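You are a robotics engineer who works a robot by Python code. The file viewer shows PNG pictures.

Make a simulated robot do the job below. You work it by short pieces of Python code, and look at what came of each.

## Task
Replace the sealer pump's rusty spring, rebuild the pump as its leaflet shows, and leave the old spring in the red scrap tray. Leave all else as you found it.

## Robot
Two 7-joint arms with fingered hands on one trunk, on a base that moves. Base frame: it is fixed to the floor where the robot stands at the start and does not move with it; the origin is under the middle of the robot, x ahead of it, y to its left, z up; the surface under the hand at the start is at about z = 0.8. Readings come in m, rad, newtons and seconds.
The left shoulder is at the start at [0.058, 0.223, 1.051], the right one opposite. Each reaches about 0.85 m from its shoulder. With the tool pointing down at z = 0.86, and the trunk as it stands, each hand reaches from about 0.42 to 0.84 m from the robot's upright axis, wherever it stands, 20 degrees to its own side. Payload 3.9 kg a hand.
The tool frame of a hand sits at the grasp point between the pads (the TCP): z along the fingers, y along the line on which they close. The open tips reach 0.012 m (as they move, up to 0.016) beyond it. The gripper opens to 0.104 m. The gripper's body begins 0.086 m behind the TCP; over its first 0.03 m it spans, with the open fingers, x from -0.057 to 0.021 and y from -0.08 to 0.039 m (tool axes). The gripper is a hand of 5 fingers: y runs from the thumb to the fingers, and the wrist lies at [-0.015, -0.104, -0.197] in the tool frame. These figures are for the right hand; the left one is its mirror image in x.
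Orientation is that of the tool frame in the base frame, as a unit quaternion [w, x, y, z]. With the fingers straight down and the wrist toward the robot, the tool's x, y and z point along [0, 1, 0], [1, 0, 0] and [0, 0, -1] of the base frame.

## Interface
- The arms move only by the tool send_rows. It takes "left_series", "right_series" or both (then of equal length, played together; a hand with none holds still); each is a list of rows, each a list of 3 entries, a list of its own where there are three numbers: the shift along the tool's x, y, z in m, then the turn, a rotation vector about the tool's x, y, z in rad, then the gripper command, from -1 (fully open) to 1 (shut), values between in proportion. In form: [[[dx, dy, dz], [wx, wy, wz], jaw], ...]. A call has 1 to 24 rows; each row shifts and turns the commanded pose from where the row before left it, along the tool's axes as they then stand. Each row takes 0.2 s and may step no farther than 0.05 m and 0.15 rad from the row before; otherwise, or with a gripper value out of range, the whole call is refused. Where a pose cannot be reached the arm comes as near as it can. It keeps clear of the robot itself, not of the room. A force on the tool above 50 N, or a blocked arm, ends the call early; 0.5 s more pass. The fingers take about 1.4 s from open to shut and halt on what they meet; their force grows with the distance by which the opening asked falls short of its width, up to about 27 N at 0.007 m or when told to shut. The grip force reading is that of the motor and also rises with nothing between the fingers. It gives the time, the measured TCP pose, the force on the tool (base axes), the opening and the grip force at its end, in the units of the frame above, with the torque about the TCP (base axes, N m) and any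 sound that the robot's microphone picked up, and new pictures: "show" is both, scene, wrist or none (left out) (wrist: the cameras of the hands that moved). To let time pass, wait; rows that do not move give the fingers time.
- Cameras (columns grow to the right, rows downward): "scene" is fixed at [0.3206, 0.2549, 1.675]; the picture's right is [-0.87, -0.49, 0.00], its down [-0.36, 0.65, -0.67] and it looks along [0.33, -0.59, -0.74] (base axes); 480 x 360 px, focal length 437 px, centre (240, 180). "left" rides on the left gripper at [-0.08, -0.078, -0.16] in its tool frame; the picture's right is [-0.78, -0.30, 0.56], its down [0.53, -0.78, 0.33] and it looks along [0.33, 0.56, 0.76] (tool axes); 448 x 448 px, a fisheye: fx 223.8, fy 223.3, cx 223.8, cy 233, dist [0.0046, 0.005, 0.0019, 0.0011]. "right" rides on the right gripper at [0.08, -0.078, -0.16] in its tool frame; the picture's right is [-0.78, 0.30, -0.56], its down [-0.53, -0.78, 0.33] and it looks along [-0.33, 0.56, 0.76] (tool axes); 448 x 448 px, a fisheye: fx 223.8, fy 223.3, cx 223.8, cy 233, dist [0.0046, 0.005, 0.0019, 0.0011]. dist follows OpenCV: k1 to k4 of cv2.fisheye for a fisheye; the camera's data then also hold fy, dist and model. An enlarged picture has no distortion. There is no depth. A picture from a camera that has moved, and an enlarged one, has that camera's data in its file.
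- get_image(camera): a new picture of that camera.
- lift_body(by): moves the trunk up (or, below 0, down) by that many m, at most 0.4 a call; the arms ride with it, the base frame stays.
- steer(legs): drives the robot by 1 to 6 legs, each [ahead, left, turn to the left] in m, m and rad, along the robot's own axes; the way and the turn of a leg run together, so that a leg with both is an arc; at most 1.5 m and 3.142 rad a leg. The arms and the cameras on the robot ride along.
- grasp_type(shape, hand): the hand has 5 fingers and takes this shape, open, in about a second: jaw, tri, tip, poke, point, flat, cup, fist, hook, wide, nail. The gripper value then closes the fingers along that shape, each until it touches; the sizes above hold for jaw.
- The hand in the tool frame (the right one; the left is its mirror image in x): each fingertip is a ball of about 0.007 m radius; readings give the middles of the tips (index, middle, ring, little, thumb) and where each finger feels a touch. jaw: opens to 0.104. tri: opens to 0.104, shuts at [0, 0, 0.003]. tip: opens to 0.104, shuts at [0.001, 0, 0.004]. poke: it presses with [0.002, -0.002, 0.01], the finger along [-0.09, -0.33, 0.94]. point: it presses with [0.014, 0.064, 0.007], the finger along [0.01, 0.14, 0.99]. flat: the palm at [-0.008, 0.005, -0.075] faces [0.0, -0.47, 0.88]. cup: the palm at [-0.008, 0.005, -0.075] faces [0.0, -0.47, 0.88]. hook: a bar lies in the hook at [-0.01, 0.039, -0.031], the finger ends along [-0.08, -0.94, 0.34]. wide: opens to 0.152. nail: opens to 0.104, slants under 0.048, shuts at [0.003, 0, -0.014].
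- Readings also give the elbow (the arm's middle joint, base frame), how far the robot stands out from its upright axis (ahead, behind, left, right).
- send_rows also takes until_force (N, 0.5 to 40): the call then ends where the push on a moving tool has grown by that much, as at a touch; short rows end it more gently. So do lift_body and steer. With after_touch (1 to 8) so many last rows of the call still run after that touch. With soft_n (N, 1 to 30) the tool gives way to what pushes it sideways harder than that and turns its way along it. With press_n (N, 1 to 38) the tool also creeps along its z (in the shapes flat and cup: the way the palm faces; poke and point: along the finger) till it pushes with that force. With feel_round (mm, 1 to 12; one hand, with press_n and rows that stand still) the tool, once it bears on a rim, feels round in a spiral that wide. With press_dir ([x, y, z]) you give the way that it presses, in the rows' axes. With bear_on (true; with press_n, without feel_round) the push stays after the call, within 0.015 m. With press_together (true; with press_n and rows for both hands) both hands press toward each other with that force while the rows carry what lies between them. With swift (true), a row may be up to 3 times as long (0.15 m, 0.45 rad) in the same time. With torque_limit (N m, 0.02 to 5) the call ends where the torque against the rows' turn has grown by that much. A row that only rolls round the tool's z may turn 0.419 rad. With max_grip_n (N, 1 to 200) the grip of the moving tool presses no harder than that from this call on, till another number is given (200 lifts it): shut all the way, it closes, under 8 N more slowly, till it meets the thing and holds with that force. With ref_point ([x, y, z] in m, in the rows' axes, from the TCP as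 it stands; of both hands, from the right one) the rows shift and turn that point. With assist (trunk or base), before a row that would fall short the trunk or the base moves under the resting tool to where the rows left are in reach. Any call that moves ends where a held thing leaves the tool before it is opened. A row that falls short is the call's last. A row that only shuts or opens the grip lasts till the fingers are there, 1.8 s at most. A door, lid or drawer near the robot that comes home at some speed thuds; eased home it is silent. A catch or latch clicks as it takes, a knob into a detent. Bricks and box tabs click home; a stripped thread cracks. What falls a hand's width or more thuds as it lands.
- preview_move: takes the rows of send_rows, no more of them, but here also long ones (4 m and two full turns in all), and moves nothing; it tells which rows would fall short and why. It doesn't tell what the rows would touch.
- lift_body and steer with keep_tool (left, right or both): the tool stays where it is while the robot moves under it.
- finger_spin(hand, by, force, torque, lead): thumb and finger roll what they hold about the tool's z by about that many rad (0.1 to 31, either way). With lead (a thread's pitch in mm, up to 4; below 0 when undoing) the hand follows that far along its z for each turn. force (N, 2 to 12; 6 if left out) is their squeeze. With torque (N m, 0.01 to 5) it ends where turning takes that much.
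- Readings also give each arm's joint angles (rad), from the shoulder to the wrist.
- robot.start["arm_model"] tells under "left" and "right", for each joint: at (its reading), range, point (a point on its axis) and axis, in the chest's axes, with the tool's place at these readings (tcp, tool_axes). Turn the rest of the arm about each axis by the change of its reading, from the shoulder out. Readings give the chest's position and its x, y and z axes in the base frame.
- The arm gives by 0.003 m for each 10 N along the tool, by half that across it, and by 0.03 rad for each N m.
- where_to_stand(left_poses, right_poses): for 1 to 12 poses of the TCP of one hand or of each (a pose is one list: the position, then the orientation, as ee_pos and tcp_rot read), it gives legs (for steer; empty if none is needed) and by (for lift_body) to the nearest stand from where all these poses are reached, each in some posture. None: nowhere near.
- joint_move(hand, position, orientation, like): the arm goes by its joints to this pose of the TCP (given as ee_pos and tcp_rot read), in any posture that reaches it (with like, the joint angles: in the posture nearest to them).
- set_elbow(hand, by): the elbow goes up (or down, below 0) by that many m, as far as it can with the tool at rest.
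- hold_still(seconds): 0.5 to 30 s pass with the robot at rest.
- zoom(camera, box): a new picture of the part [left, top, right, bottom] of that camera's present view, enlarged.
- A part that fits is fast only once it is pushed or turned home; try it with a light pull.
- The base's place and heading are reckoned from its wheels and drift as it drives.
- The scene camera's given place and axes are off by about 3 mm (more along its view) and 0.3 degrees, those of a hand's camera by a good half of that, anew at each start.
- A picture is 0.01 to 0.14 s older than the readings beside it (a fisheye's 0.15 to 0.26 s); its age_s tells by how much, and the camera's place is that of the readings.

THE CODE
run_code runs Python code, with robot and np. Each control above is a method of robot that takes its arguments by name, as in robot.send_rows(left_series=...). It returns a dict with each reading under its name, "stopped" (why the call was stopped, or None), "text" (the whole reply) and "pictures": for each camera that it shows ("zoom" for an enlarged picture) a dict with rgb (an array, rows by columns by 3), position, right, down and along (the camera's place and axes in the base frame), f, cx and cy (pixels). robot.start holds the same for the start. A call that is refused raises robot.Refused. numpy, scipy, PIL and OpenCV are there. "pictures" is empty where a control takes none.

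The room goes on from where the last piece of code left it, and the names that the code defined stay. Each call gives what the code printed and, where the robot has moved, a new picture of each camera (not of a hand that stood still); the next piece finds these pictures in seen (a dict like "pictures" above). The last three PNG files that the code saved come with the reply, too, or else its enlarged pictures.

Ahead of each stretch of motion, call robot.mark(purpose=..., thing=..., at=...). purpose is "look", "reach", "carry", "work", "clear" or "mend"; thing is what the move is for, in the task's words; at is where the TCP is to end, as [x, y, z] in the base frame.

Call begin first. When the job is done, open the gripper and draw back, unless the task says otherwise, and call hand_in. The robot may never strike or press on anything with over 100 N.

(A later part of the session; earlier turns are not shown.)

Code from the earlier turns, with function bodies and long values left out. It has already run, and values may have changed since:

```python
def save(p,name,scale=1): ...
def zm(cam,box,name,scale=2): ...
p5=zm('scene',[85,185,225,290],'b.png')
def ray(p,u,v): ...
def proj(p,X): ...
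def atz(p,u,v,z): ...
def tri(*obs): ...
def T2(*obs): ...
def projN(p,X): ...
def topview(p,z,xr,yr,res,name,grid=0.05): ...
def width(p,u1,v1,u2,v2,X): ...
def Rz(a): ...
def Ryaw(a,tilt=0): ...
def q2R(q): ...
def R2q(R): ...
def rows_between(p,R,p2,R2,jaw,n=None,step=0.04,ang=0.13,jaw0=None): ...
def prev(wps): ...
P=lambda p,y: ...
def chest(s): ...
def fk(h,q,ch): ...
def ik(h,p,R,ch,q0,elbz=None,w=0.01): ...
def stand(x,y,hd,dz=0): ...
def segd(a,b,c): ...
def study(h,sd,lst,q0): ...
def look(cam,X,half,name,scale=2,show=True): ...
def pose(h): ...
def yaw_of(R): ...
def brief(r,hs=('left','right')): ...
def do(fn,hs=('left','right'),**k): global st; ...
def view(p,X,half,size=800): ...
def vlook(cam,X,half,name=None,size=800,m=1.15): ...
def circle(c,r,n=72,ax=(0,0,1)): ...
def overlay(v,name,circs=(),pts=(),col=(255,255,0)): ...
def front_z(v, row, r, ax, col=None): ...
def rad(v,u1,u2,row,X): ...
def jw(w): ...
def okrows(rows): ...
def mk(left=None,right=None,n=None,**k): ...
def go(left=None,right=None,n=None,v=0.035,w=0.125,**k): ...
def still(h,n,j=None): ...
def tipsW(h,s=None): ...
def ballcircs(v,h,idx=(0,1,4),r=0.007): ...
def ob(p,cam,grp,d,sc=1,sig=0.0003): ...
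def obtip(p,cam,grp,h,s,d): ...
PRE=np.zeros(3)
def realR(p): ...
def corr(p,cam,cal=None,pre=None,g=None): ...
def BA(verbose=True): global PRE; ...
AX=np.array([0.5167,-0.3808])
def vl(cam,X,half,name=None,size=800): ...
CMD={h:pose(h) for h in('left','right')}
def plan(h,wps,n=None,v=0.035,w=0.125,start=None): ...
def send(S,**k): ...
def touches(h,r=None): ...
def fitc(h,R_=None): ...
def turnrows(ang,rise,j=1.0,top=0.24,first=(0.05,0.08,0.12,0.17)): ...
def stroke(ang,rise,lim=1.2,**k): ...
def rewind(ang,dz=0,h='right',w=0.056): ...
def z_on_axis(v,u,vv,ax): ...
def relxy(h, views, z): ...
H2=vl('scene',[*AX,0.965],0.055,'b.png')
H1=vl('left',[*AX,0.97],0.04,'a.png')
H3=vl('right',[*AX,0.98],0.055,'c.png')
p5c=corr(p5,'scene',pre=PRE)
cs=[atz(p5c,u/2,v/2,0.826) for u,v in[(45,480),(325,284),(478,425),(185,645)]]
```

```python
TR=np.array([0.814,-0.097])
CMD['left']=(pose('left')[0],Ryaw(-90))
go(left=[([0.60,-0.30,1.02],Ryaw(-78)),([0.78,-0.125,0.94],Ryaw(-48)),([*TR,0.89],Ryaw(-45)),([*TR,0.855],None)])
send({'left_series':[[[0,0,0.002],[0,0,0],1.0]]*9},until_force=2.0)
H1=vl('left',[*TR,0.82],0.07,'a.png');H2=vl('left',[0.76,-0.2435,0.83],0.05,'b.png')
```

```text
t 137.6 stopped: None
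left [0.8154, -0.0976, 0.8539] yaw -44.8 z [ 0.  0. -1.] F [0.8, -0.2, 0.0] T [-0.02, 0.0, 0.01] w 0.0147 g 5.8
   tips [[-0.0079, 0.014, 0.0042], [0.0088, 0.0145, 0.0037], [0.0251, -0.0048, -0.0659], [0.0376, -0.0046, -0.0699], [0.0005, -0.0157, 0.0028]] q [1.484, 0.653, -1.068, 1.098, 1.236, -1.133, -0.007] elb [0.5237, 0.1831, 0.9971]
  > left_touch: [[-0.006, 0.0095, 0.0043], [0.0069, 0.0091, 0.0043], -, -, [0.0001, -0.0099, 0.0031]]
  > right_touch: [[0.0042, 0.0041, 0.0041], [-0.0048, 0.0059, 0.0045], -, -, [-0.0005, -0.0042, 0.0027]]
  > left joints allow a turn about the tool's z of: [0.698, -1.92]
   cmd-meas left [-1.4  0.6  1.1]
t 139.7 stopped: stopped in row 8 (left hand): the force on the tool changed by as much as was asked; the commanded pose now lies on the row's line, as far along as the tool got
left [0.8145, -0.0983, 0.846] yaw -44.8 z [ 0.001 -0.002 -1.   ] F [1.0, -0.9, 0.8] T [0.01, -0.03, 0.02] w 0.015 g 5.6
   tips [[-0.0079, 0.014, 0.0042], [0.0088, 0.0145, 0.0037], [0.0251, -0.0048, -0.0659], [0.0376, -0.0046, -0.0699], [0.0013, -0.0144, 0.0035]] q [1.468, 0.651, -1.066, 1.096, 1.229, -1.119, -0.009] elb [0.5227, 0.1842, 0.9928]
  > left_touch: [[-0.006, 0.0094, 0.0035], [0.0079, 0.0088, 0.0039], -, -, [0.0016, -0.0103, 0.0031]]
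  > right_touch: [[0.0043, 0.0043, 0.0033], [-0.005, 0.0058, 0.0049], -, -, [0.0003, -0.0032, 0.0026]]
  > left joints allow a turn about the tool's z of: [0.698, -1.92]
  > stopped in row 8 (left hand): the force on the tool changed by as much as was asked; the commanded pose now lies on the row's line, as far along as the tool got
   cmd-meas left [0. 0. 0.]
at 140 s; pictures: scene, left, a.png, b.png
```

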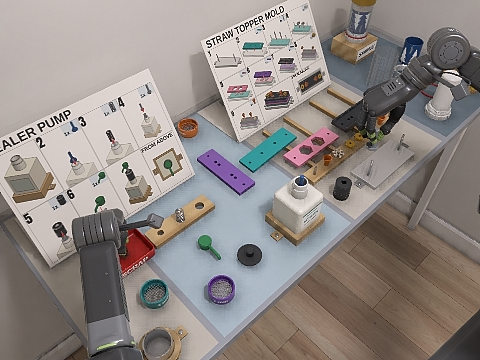

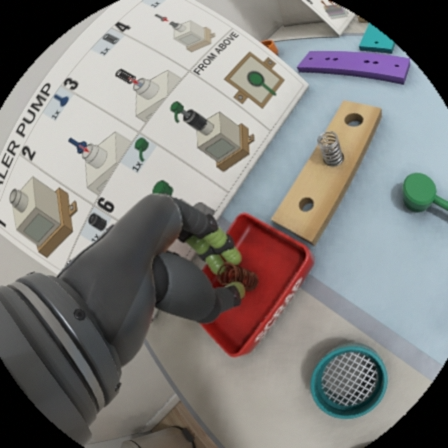

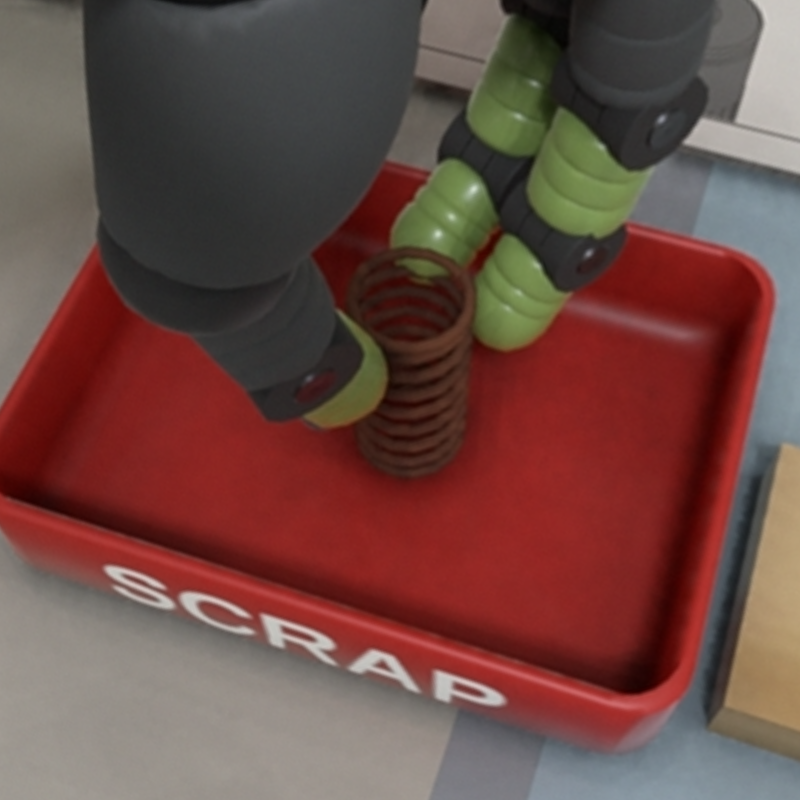

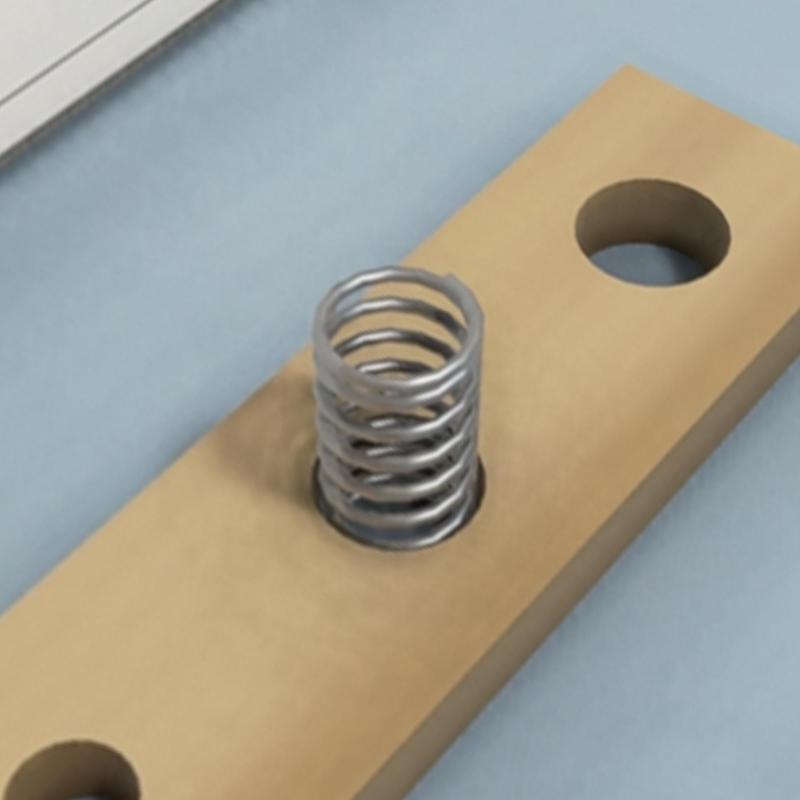

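```python
CMD['left']=(pose('left')[0],Ryaw(-45))
robot.mark(purpose='clear',thing='rusty spring',at=[0.814,-0.098,0.885])
send(still('left',1,jw(0.04)))
NS=np.array([0.7605,-0.2435])-0.001*Ryaw(-55)[:2,1]
robot.mark(purpose='reach',thing='new spring',at=[0.760,-0.243,0.84])
c=CMD['left'][0]
go(left=[(c+[0,0,0.032],None),([0.787,-0.17,0.895],Ryaw(-50)),([*NS,0.875],Ryaw(-55)),([*NS,0.841],None)],v=0.028)
H1=vl('left',[*NS,0.835],0.045,'a.png');H2=vl('scene',[*NS,0.835],0.055,'b.png');H3=vl('right',[*NS,0.835],0.055,'c.png')
```

```text
t 141.4 stopped: None
left [0.8146, -0.098, 0.8457] yaw -44.8 z [ 0.001 -0.002 -1.   ] F [0.6, -0.7, -1.0] T [-0.01, 0.0, -0.03] w 0.0392 g 0.0
   tips [[-0.0098, 0.027, 0.0042], [0.0091, 0.0272, 0.0039], [0.0252, -0.0066, -0.0563], [0.0362, -0.0081, -0.0632], [-0.0008, -0.0283, 0.0036]] q [1.468, 0.653, -1.066, 1.098, 1.229, -1.117, -0.007] elb [0.5242, 0.183, 0.9911]
  > left_mean force: [-0.07, -0.01, 0.48]
  > right_mean force: [0.25, 0.05, -0.02]
  > right_touch: [[0.0054, 0.0038, 0.0044], [-0.0052, 0.0062, 0.0044], -, -, [0.0001, -0.0039, 0.003]]
  > left joints allow a turn about the tool's z of: [0.698, -1.92]
   cmd-meas left [-0.1 -0.3  0.3]
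t 143.9 stopped: None
left [0.7598, -0.2419, 0.8406] yaw -54.7 z [-0.002 -0.001 -1.   ] F [0.2, -0.5, -0.9] T [0.03, -0.05, -0.01] w 0.0393 g 0.1
   tips [[-0.0098, 0.027, 0.0042], [0.0091, 0.0272, 0.0039], [0.0247, -0.0069, -0.0549], [0.0362, -0.0082, -0.0617], [-0.0008, -0.0283, 0.0036]] q [1.497, 0.374, -1.11, 1.023, 1.169, -1.115, 0.026] elb [0.5262, 0.0916, 0.9903]
  > right_touch: [[0.0051, 0.0034, 0.0041], [-0.0054, 0.0064, 0.0048], -, -, [-0.0005, -0.0036, 0.0034]]
  > left joints allow a turn about the tool's z of: [0.524, -1.745]
   cmd-meas left [ 0.1 -0.8  0.4]
at 144 s; pictures: scene, left, a.png, b.png, c.png
```

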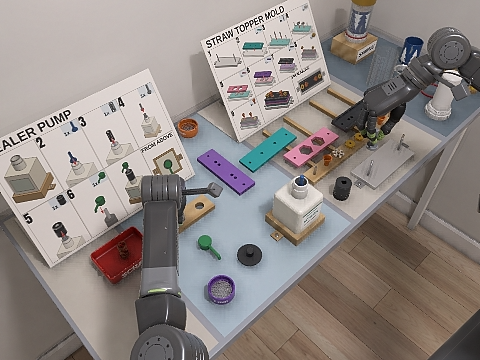

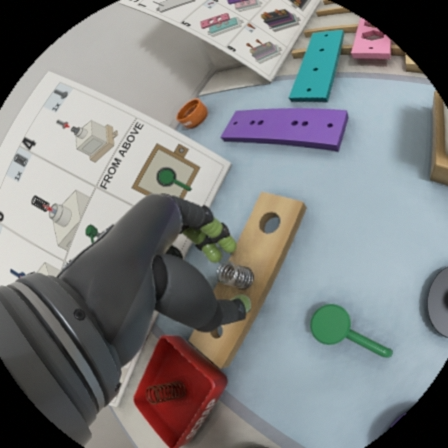

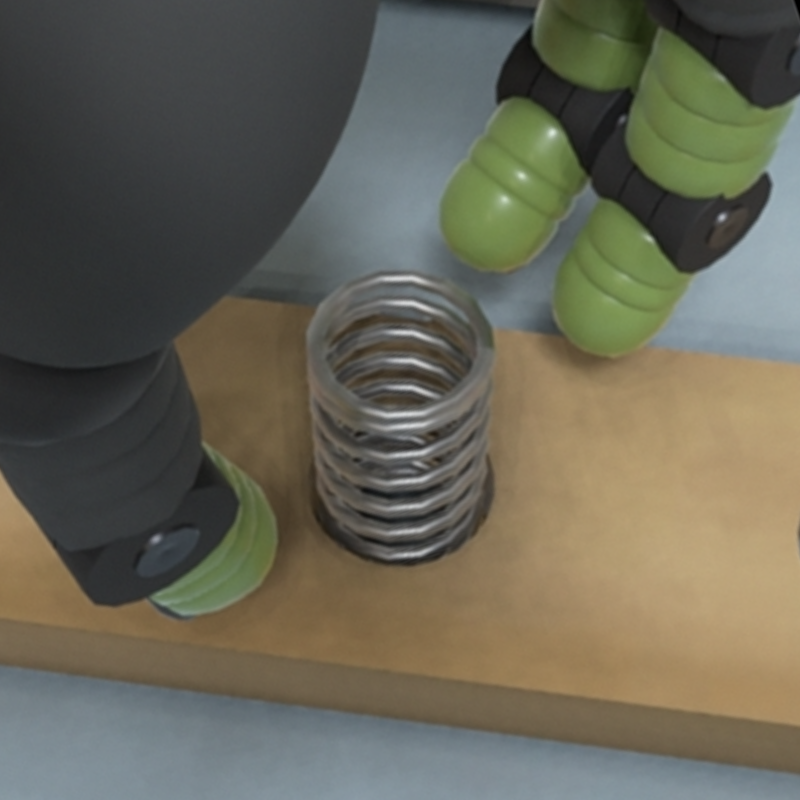

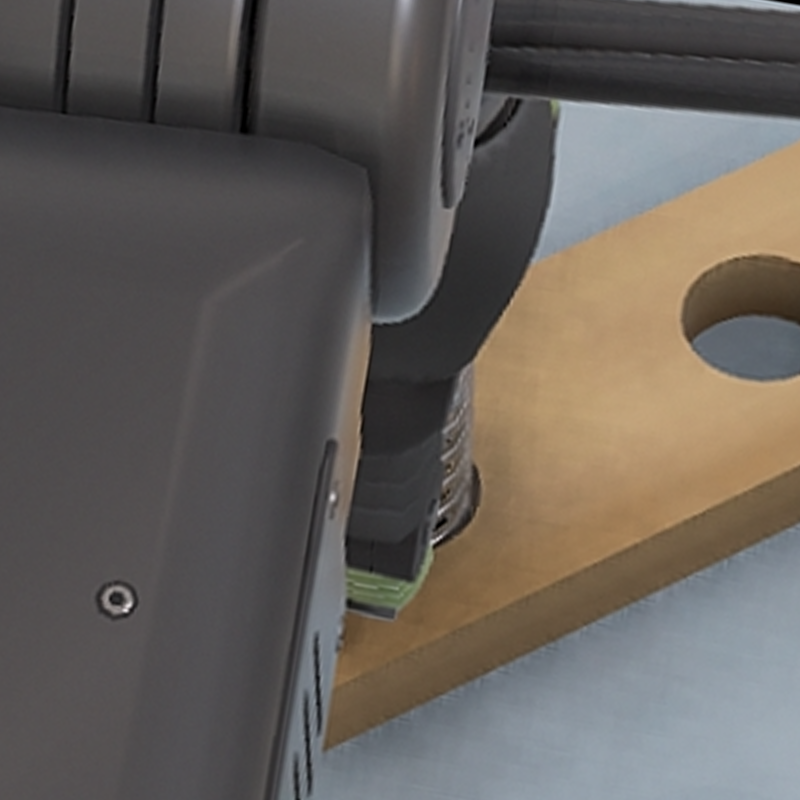

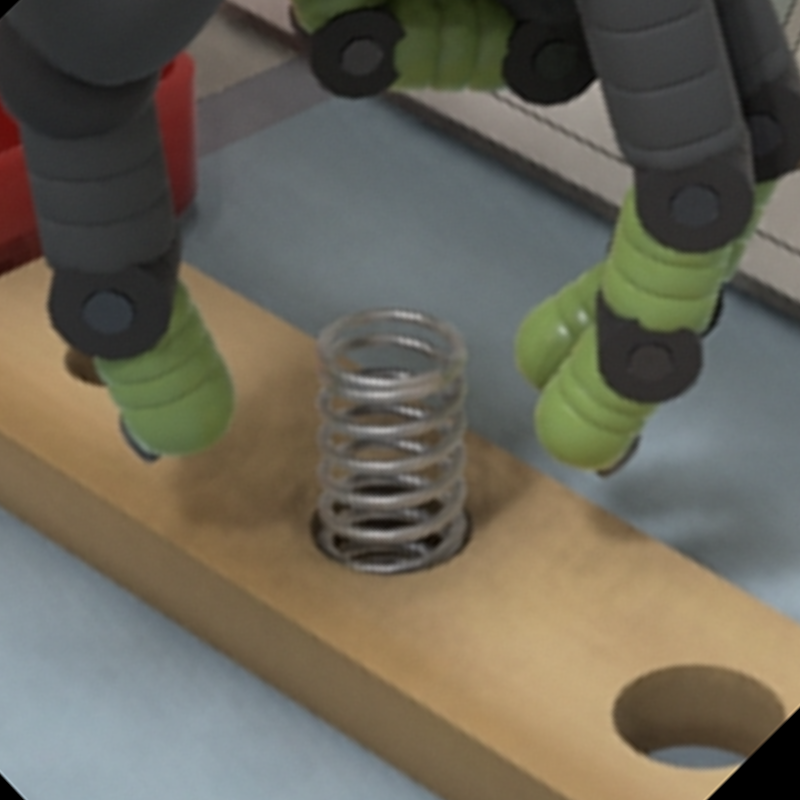

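```python
x=relxy('left',[(H1,{0:(612,298),1:(499,213),4:(212,545)},400),(H3,{4:(182,402),0:(586,417),1:(566,347)},393)],0.8365)
p,R=pose('left');d=R.T@(np.r_[x,p[2]]-p)-[0,0.001,0];d[2]=0;print(d)
assert np.linalg.norm(d)<0.004
rows=([[d.tolist(),[0,0,0],jw(0.033)]] if np.linalg.norm(d)>0.001 else [])+[[[0,0,0],[0,0,0],1.0]]
send({'left_series':rows},max_grip_n=6)
fitc('left')
H1=vl('left',[*NS,0.835],0.045,'a.png');H3=vl('right',[*NS,0.835],0.055,'c.png')
```

```text
shift [-1.9 -7.5] [array([ -8., -11.]), array([-4., -3.]), array([ 6., -8.])]
  shift [-12.2   1.1] [array([-7.,  1.]), array([-13.,  -2.]), array([-16.,   4.])]
  res mm [-0.  0.]
  xy [ 0.7607 -0.243 ] tool [0.0001 0.0015 0.0041]
[0.0001 0.0005 0.    ]
t 145.4 stopped: None
left [0.7602, -0.2422, 0.8404] yaw -54.7 z [-0.002 -0.001 -1.   ] F [-0.1, 0.4, -0.2] T [0.01, 0.0, -0.01] w 0.0143 g 4.2
   tips [[-0.0095, 0.0144, 0.0037], [0.0084, 0.0141, 0.0043], [0.0245, -0.0066, -0.0569], [0.0355, -0.0089, -0.0632], [-0.0006, -0.016, 0.0032]] q [1.497, 0.372, -1.11, 1.019, 1.171, -1.115, 0.024] elb [0.5272, 0.0886, 0.9913]
  > left_mean force: [-0.01, -0.23, 0.08]
  > left_touch: [[-0.0054, 0.0099, 0.0038], [0.0061, 0.0086, 0.0036], -, -, [-0.0013, -0.0105, 0.0023]]
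  > right_mean force: [0.15, -0.06, -0.21]
  > right_touch: [[0.0054, 0.0037, 0.0041], [-0.005, 0.0061, 0.0044], -, -, [0.0, -0.0041, 0.0037]]
  > left joints allow a turn about the tool's z of: [0.524, -1.745]
   cmd-meas left [-0.3 -0.5  0.6]
  centre tool [-0.0007  0.0002] r 0.0108 base [ 0.7598 -0.2428  0.8404]
  centre tool [-0.0008  0.0004] r 0.0165 base [ 0.7598 -0.243   0.8404]
at 145 s; pictures: scene, left, a.png, c.png
```

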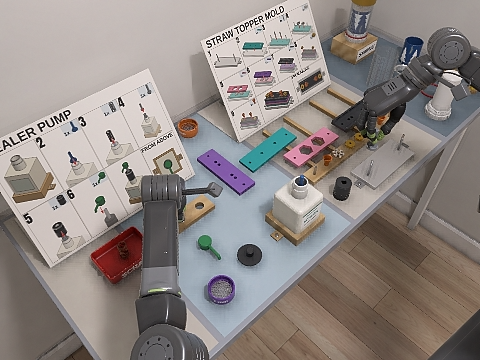

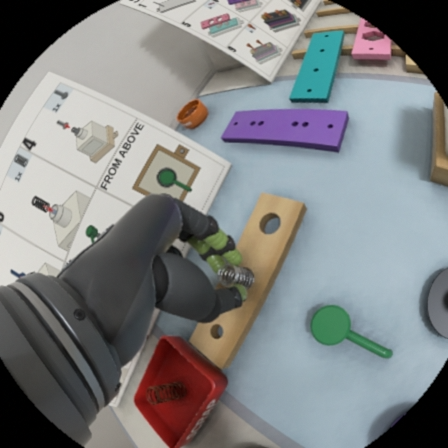

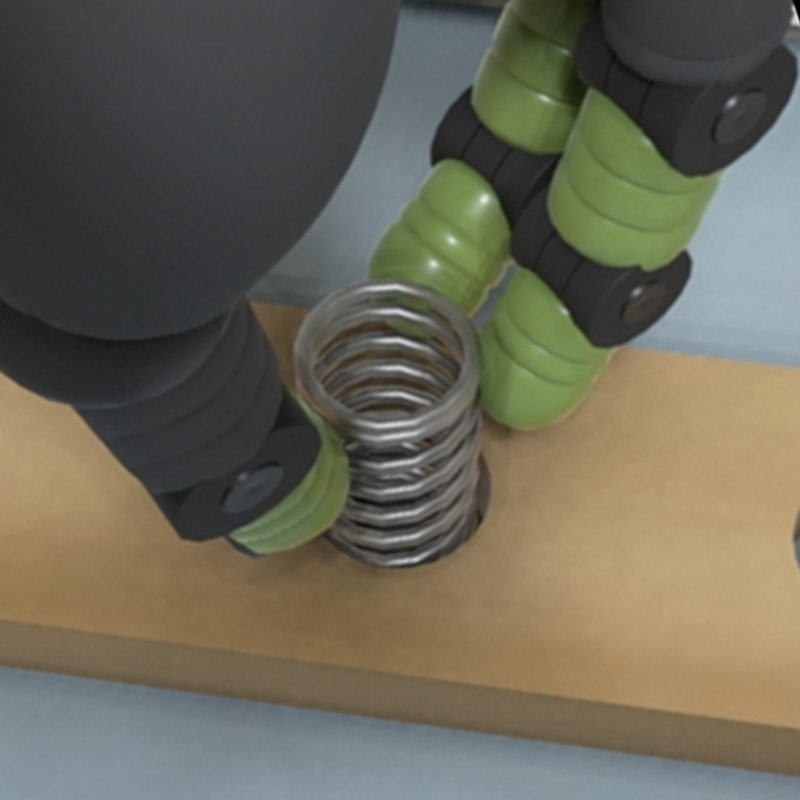

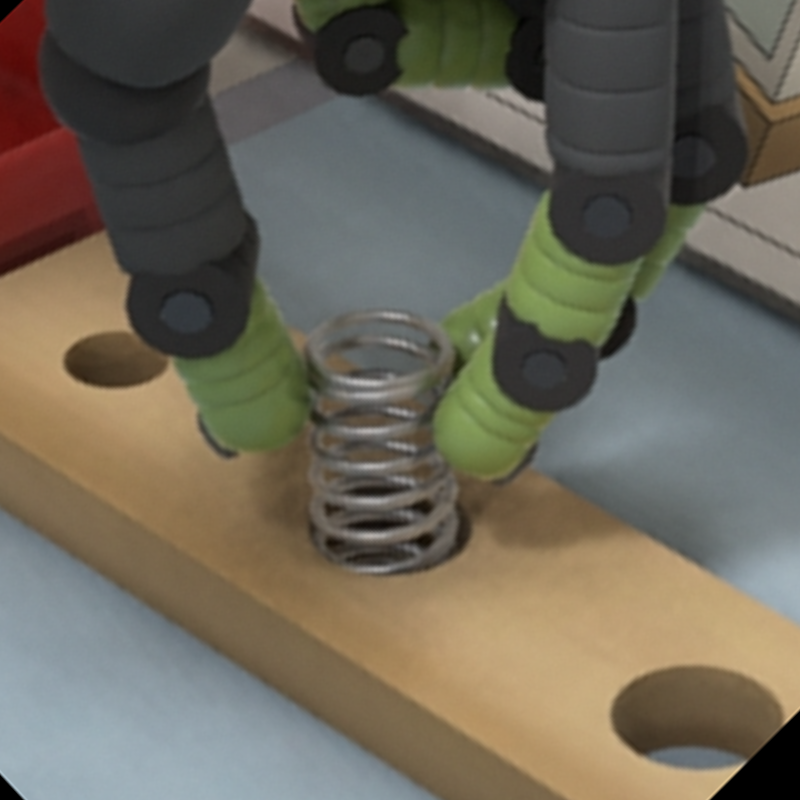

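```python
robot.mark(purpose='carry',thing='new spring',at=[0.5163,-0.380,0.974])
c=CMD['left'][0]
go(left=[(c+[0,0,0.022],None)],v=0.007)
go(left=[([0.745,-0.252,0.92],Ryaw(-58)),([0.60,-0.335,1.025],Ryaw(-80)),([0.525,-0.376,1.03],Ryaw(-90)),([0.5163,-0.3795,1.016],None)])
send(still('left',1))
H1=vl('left',[*AX,0.975],0.045,'a.png');H2=vl('scene',[*AX,0.975],0.045,'b.png');H3=vl('right',[*AX,0.975],0.045,'c.png')
```

```text
t 146.9 stopped: None
left [0.7624, -0.2419, 0.8624] yaw -54.7 z [-0.002 -0.001 -1.   ] F [-0.2, 0.1, 0.9] T [0.01, 0.01, 0.01] w 0.0156 g 6.4
   tips [[-0.0095, 0.0144, 0.0037], [0.0087, 0.0138, 0.0039], [0.0236, -0.0039, -0.0653], [0.0367, -0.007, -0.0696], [-0.0006, -0.016, 0.0032]] q [1.532, 0.368, -1.096, 1.012, 1.18, -1.152, 0.021] elb [0.5291, 0.0916, 1.0012]
  > left_touch: [[-0.0067, 0.0087, 0.0039], [0.0073, 0.0083, 0.0041], -, -, [-0.0009, -0.0101, 0.0031]]
  > right_touch: [[0.0056, 0.0035, 0.0038], [-0.0051, 0.0063, 0.0049], -, -, [0.0002, -0.0041, 0.0024]]
  > left joints allow a turn about the tool's z of: [0.524, -1.571]
   cmd-meas left [-2.5 -0.8  0.6]
t 150.0 stopped: None
left [0.5168, -0.3777, 1.0137] yaw -89.9 z [-0.002 -0.    -1.   ] F [0.4, 0.1, 0.2] T [-0.01, -0.01, -0.01] w 0.0154 g 6.2
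   tips [[-0.0077, 0.0143, 0.0037], [0.0087, 0.0138, 0.0039], [0.0257, -0.0045, -0.0656], [0.0364, -0.0048, -0.0703], [0.001, -0.017, 0.0034]] q [1.745, 0.075, -1.037, 1.264, 1.407, -1.433, 0.0] elb [0.5091, -0.0083, 1.0677]
  > left_touch: [[-0.0047, 0.0096, 0.004], [0.0064, 0.01, 0.0044], -, -, [-0.0003, -0.0101, 0.0032]]
  > right_touch: [[0.0053, 0.0042, 0.0042], [-0.0054, 0.0057, 0.0045], -, -, [-0.0003, -0.0041, 0.0024]]
  > left joints allow a turn about the tool's z of: [0.873, -1.92]
   cmd-meas left [-0.5 -1.8  2.3]
t 150.5 stopped: None
left [0.5163, -0.3774, 1.0135] yaw -89.9 z [-0.002 -0.    -1.   ] F [-0.6, -0.4, 0.1] T [0.01, 0.02, 0.03] w 0.0154 g 6.0
   tips [[-0.0077, 0.0143, 0.0037], [0.0087, 0.0138, 0.0039], [0.0257, -0.0045, -0.0656], [0.0364, -0.0048, -0.0703], [0.001, -0.017, 0.0034]] q [1.745, 0.077, -1.037, 1.267, 1.407, -1.433, 0.002] elb [0.5138, -0.0038, 1.065]
  > left_mean force: [-0.17, -0.06, -0.14]
  > left_touch: [[-0.0052, 0.0091, 0.0042], [0.0082, 0.0094, 0.0045], -, -, [0.0001, -0.01, 0.0029]]
  > right_mean force: [-0.12, 0.4, -0.4]
  > right_touch: [[0.0053, 0.0036, 0.0038], [-0.0047, 0.0064, 0.0038], -, -, [0.0, -0.0031, 0.0031]]
  > left joints allow a turn about the tool's z of: [0.873, -1.92]
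   cmd-meas left [ 0.  -2.1  2.5]
at 150 s; pictures: scene, left, a.png, b.png, c.png
```

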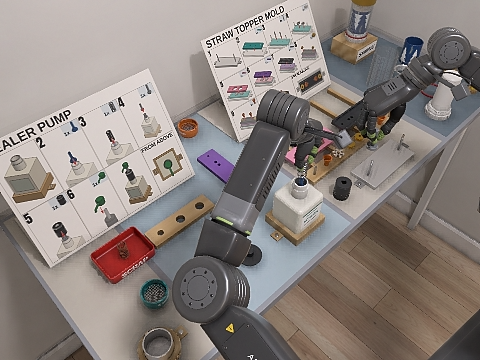

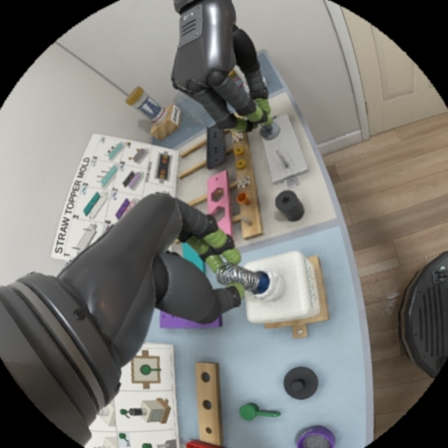

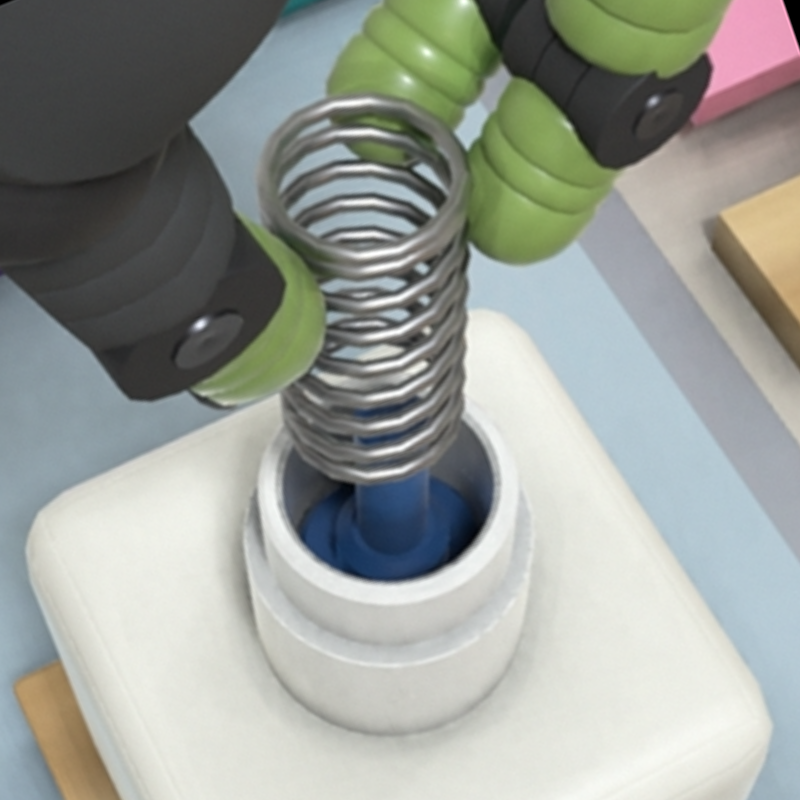

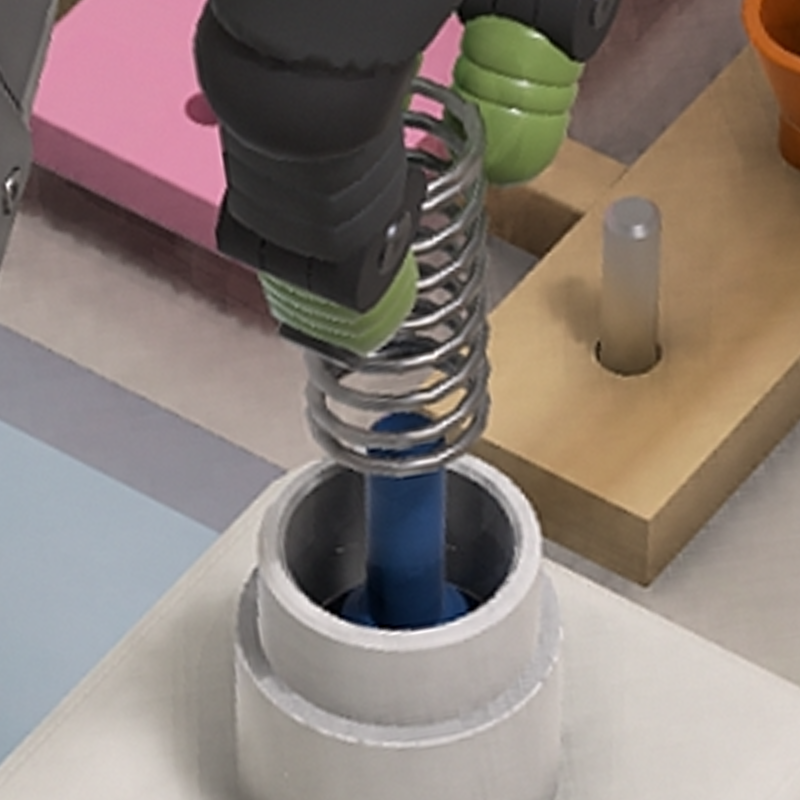

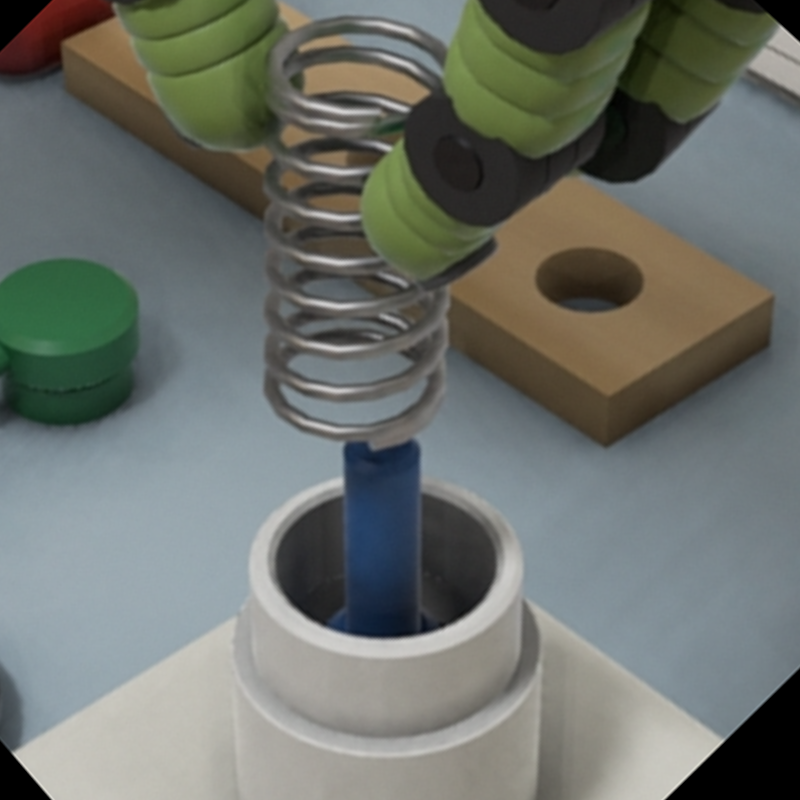

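```python
def shiftxy(views,X):
    A=[];b=[]
    for v,held,target in views:
        s=np.linalg.norm(np.array(X)-v['position'])/v['f'];A.append(v['right'][:2]);b.append((target-held)*s)
    d=np.linalg.lstsq(np.array(A),np.array(b),rcond=None)[0];print('shift mm',d*1000,'res',np.round((np.array(A)@d-b)*1000,2));return d
d=shiftxy([(H1,374,392),(H2,398,406),(H3,355,382)],[*AX,0.972])
c=CMD['left'][0]+[*d,0]
go(left=[(c+[0,0,-0.002],None),(c+[0,0,-0.028],None)],v=0.006)
send(still('left',1))
H1=vl('left',[*AX,0.96],0.04,'a.png');H2=vl('scene',[*AX,0.96],0.045,'b.png');H3=vl('right',[*AX,0.96],0.045,'c.png')
```

```text
shift mm [ 0.2199 -3.3288] res [ 0.12 -0.12 -0.06]
t 152.2 stopped: None
left [0.517, -0.3821, 0.9863] yaw -89.9 z [-0.002 -0.    -1.   ] F [0.5, -0.1, 0.5] T [0.02, 0.03, -0.02] w 0.0134 g 6.2
   tips [[-0.0084, 0.0132, 0.0037], [0.0079, 0.013, 0.0041], [0.0257, -0.0045, -0.0656], [0.0364, -0.0048, -0.0703], [0.0, -0.0155, 0.0033]] q [1.707, 0.086, -1.077, 1.288, 1.391, -1.386, 0.003] elb [0.5128, -0.0032, 1.0558]
  > left_touch: [[-0.0062, 0.009, 0.0038], [0.0063, 0.008, 0.0042], -, -, [-0.0002, -0.0103, 0.0029]]
  > right_touch: [[0.005, 0.0044, 0.004], [-0.0049, 0.0062, 0.0035], -, -, [-0.0005, -0.0042, 0.0033]]
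  > left joints allow a turn about the tool's z of: [0.873, -2.094]
   cmd-meas left [-0.5 -0.7  1.7]
t 152.5 stopped: None
left [0.5171, -0.3821, 0.9863] yaw -89.9 z [-0.002 -0.    -1.   ] F [0.4, 1.4, 0.2] T [0.01, 0.03, 0.06] w 0.0134 g 6.1
   tips [[-0.0084, 0.0132, 0.0037], [0.0079, 0.013, 0.0041], [0.0257, -0.0045, -0.0656], [0.0364, -0.0048, -0.0703], [0.0, -0.0155, 0.0033]] q [1.707, 0.086, -1.077, 1.288, 1.391, -1.386, 0.003] elb [0.5128, -0.0032, 1.0558]
  > left_mean force: [0.33, -0.54, -0.08]
  > left_touch: [[-0.006, 0.0092, 0.0036], [0.0059, 0.0086, 0.0035], -, -, [-0.0002, -0.0103, 0.0034]]
  > right_mean force: [0.18, 0.17, 0.0]
  > right_touch: [[0.0048, 0.0039, 0.004], [-0.0053, 0.006, 0.0037], -, -, [-0.0002, -0.0041, 0.0025]]
  > left joints allow a turn about the tool's z of: [0.873, -2.094]
   cmd-meas left [-0.6 -0.7  1.7]
at 153 s; pictures: scene, left, a.png, b.png, c.png
```

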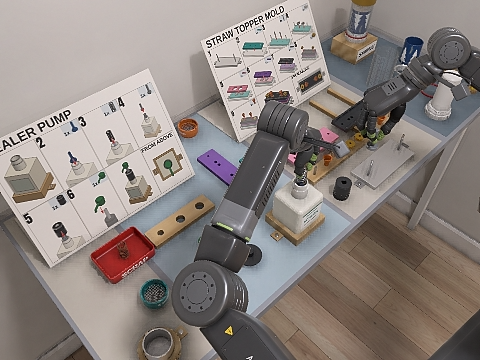

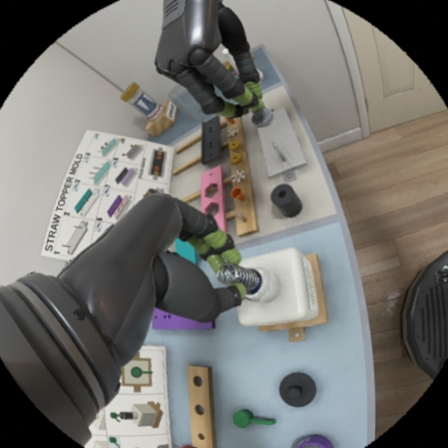

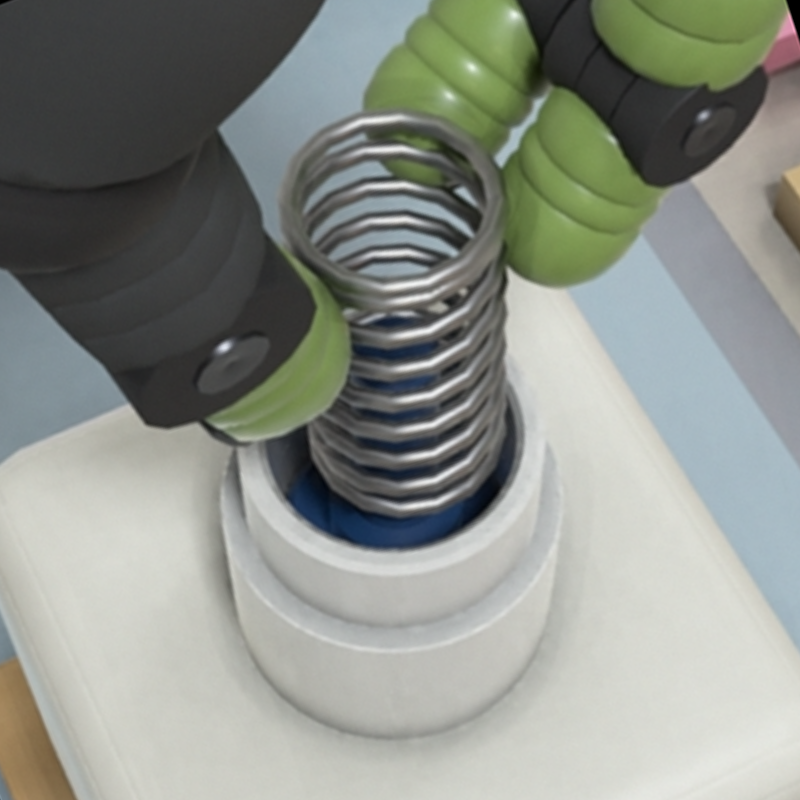

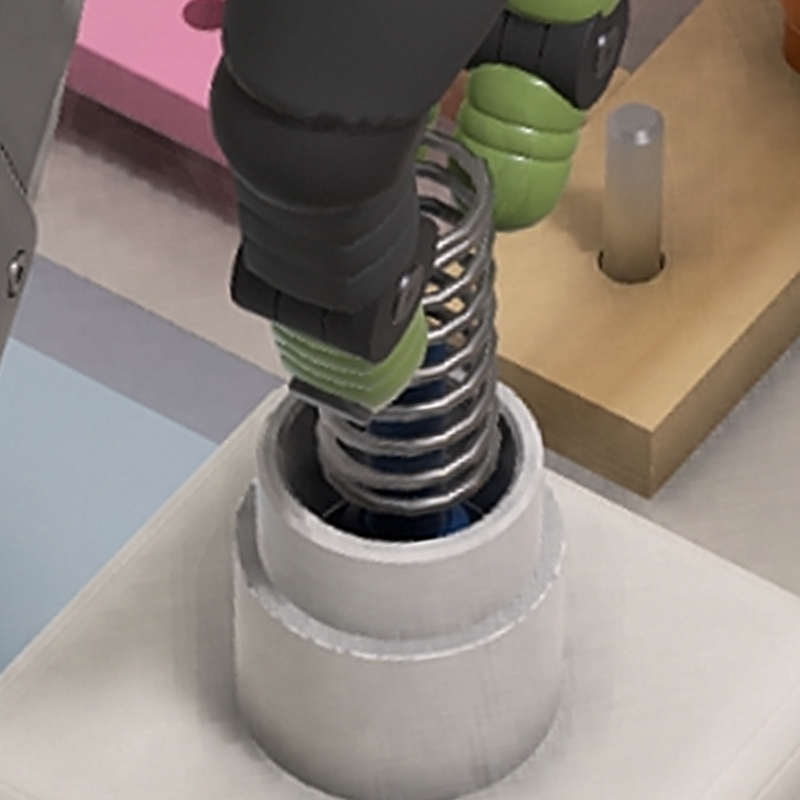

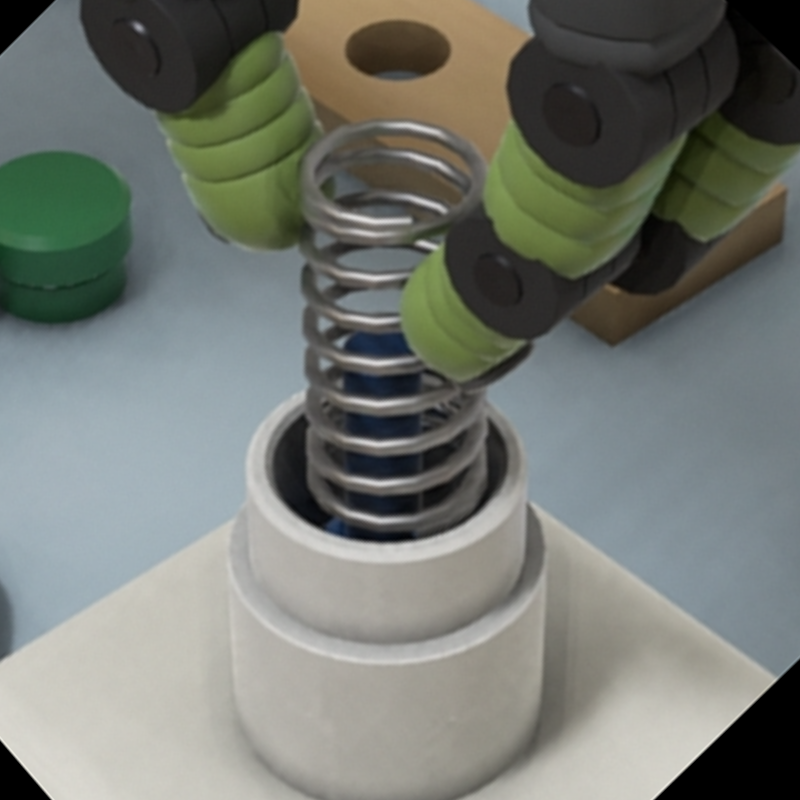

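```python
d=shiftxy([(H1,407,397),(H2,408,406),(H3,397,383)],[*AX,0.95])
R=CMD['left'][1];dt=R.T@np.array([*d,0])
rows=[[[dt[0]/2,dt[1]/2,0.001],[0,0,0],1.0]]*2+[[[0,0,0.002],[0,0,0],1.0]]*9
send({'left_series':rows},until_force=2.0)
H1=vl('left',[*AX,0.96],0.04,'a.png');H2=vl('scene',[*AX,0.96],0.045,'b.png');H3=vl('right',[*AX,0.96],0.045,'c.png')
```

```text
shift mm [-0.278   1.6999] res [ 0.01 -0.01 -0.01]
t 155.5 stopped: stopped in row 11 (left hand): the force on the tool changed by as much as was asked; the commanded pose now lies on the row's line, as far along as the tool got
left [0.5168, -0.3794, 0.9708] yaw -89.9 z [-0.002 -0.    -1.   ] F [0.7, -0.1, 1.9] T [0.0, 0.0, 0.0] w 0.0151 g 6.0
   tips [[-0.008, 0.0135, 0.0038], [0.0093, 0.0135, 0.0036], [0.0257, -0.0045, -0.0656], [0.0364, -0.0048, -0.0703], [0.0, -0.0155, 0.0033]] q [1.672, 0.099, -1.087, 1.316, 1.37, -1.365, 0.007] elb [0.5111, 0.0001, 1.0434]
  > left_touch: [[-0.0061, 0.0084, 0.0037], [0.0073, 0.0084, 0.0034], -, -, [0.0002, -0.01, 0.0034]]
  > right_touch: [[0.0036, 0.0041, 0.0039], [-0.0052, 0.0063, 0.0046], -, -, [-0.0001, -0.0043, 0.0032]]
  > left joints allow a turn about the tool's z of: [1.047, -2.094]
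  > stopped in row 11 (left hand): the force on the tool changed by as much as was asked; the commanded pose now lies on the row's line, as far along as the tool got
   cmd-meas left [0. 0. 0.]
at 155 s; pictures: scene, left, a.png, b.png, c.png
```

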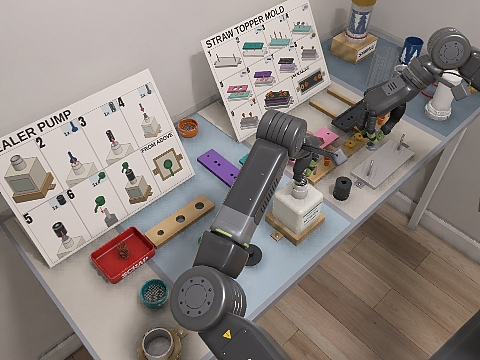

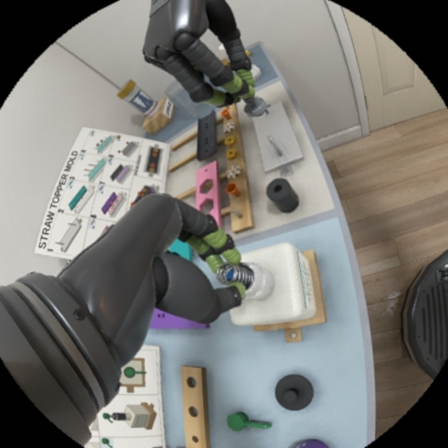

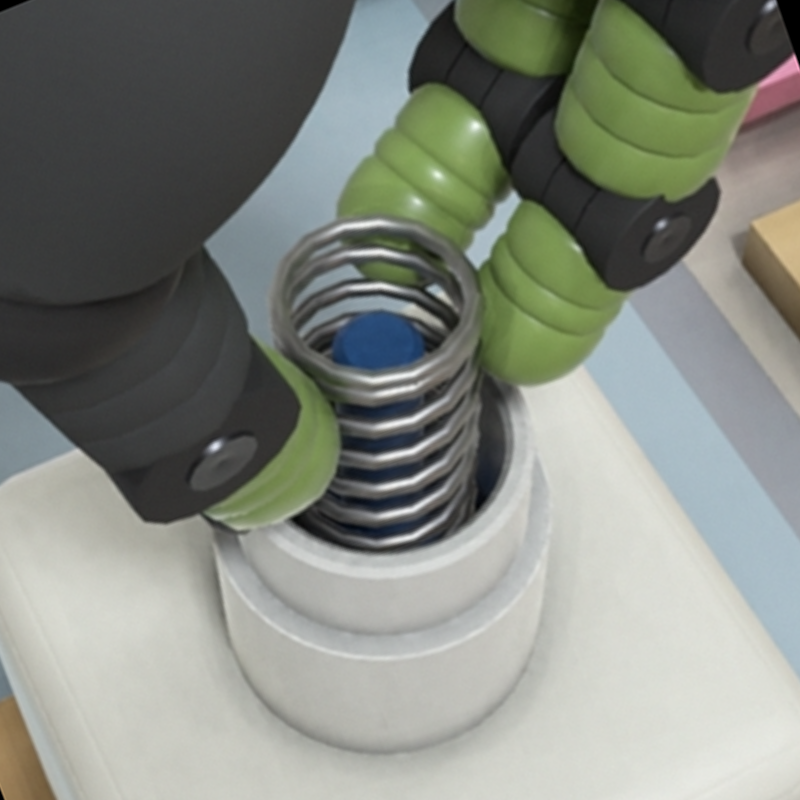

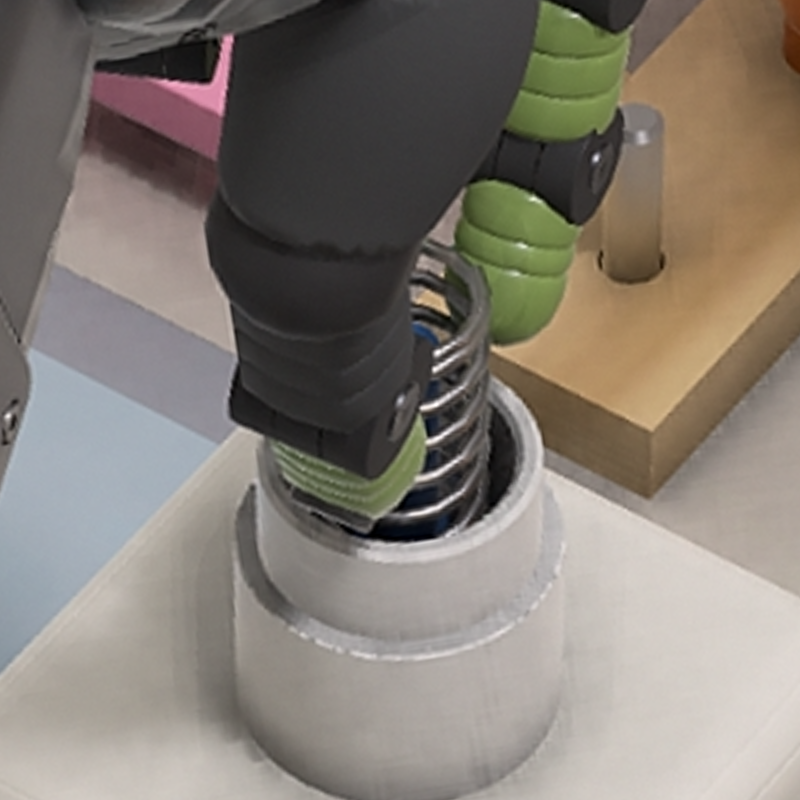

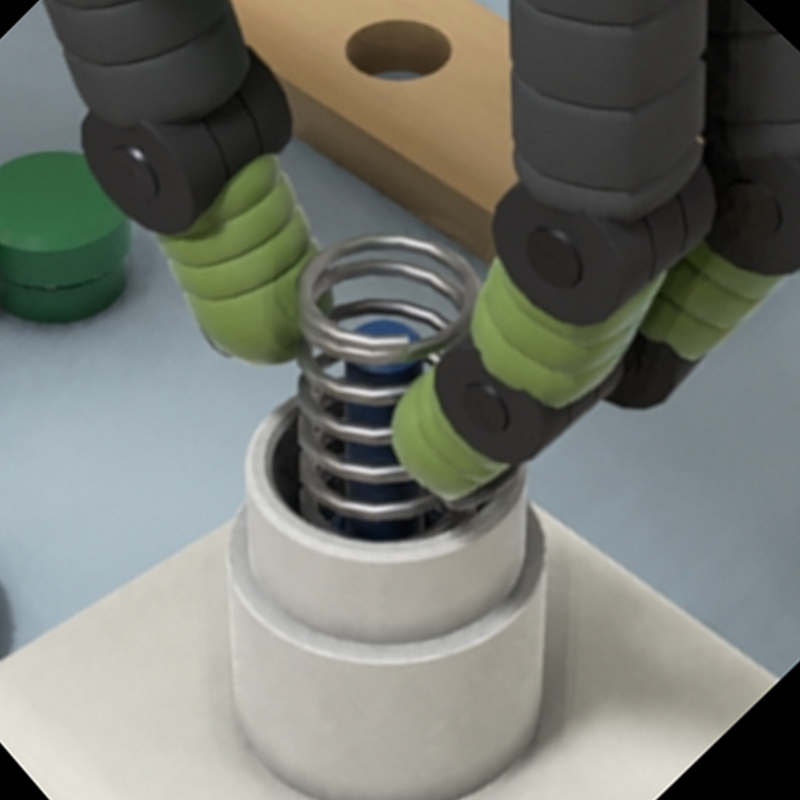

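```python
CMD['left']=(pose('left')[0],Ryaw(-90))
robot.mark(purpose='clear',thing='new spring',at=[0.67,-0.2,0.96])
send(still('left',1,jw(0.042)))
pr=pose('right')[0]
J1=vl('left',pr-[0,0,0.005],0.045,'a.png');J2=vl('scene',pr-[0,0,0.005],0.045,'b.png');J3=vl('right',pr-[0,0,0.005],0.035,'c.png')
```

```text
t 157.2 stopped: None
left [0.5166, -0.3791, 0.9705] yaw -89.9 z [-0.002 -0.    -1.   ] F [0.5, 0.4, 0.7] T [0.0, -0.03, 0.02] w 0.0412 g 0.2
   tips [[-0.0089, 0.0281, 0.0043], [0.0087, 0.0281, 0.0038], [0.0253, -0.0056, -0.0572], [0.0375, -0.0067, -0.0646], [-0.0005, -0.0292, 0.0028]] q [1.672, 0.099, -1.087, 1.318, 1.37, -1.365, 0.009] elb [0.5111, 0.0001, 1.0434]
  > left_mean force: [0.07, -0.12, 0.46]
  > right_mean force: [0.04, -0.2, -0.12]
  > right_touch: [[0.0035, 0.0037, 0.0044], [-0.0053, 0.006, 0.0039], -, -, [-0.0005, -0.004, 0.0027]]
  > left joints allow a turn about the tool's z of: [1.047, -2.094]
   cmd-meas left [ 0.2 -0.3  0.3]
at 157 s; pictures: scene, left, a.png, b.png, c.png
```

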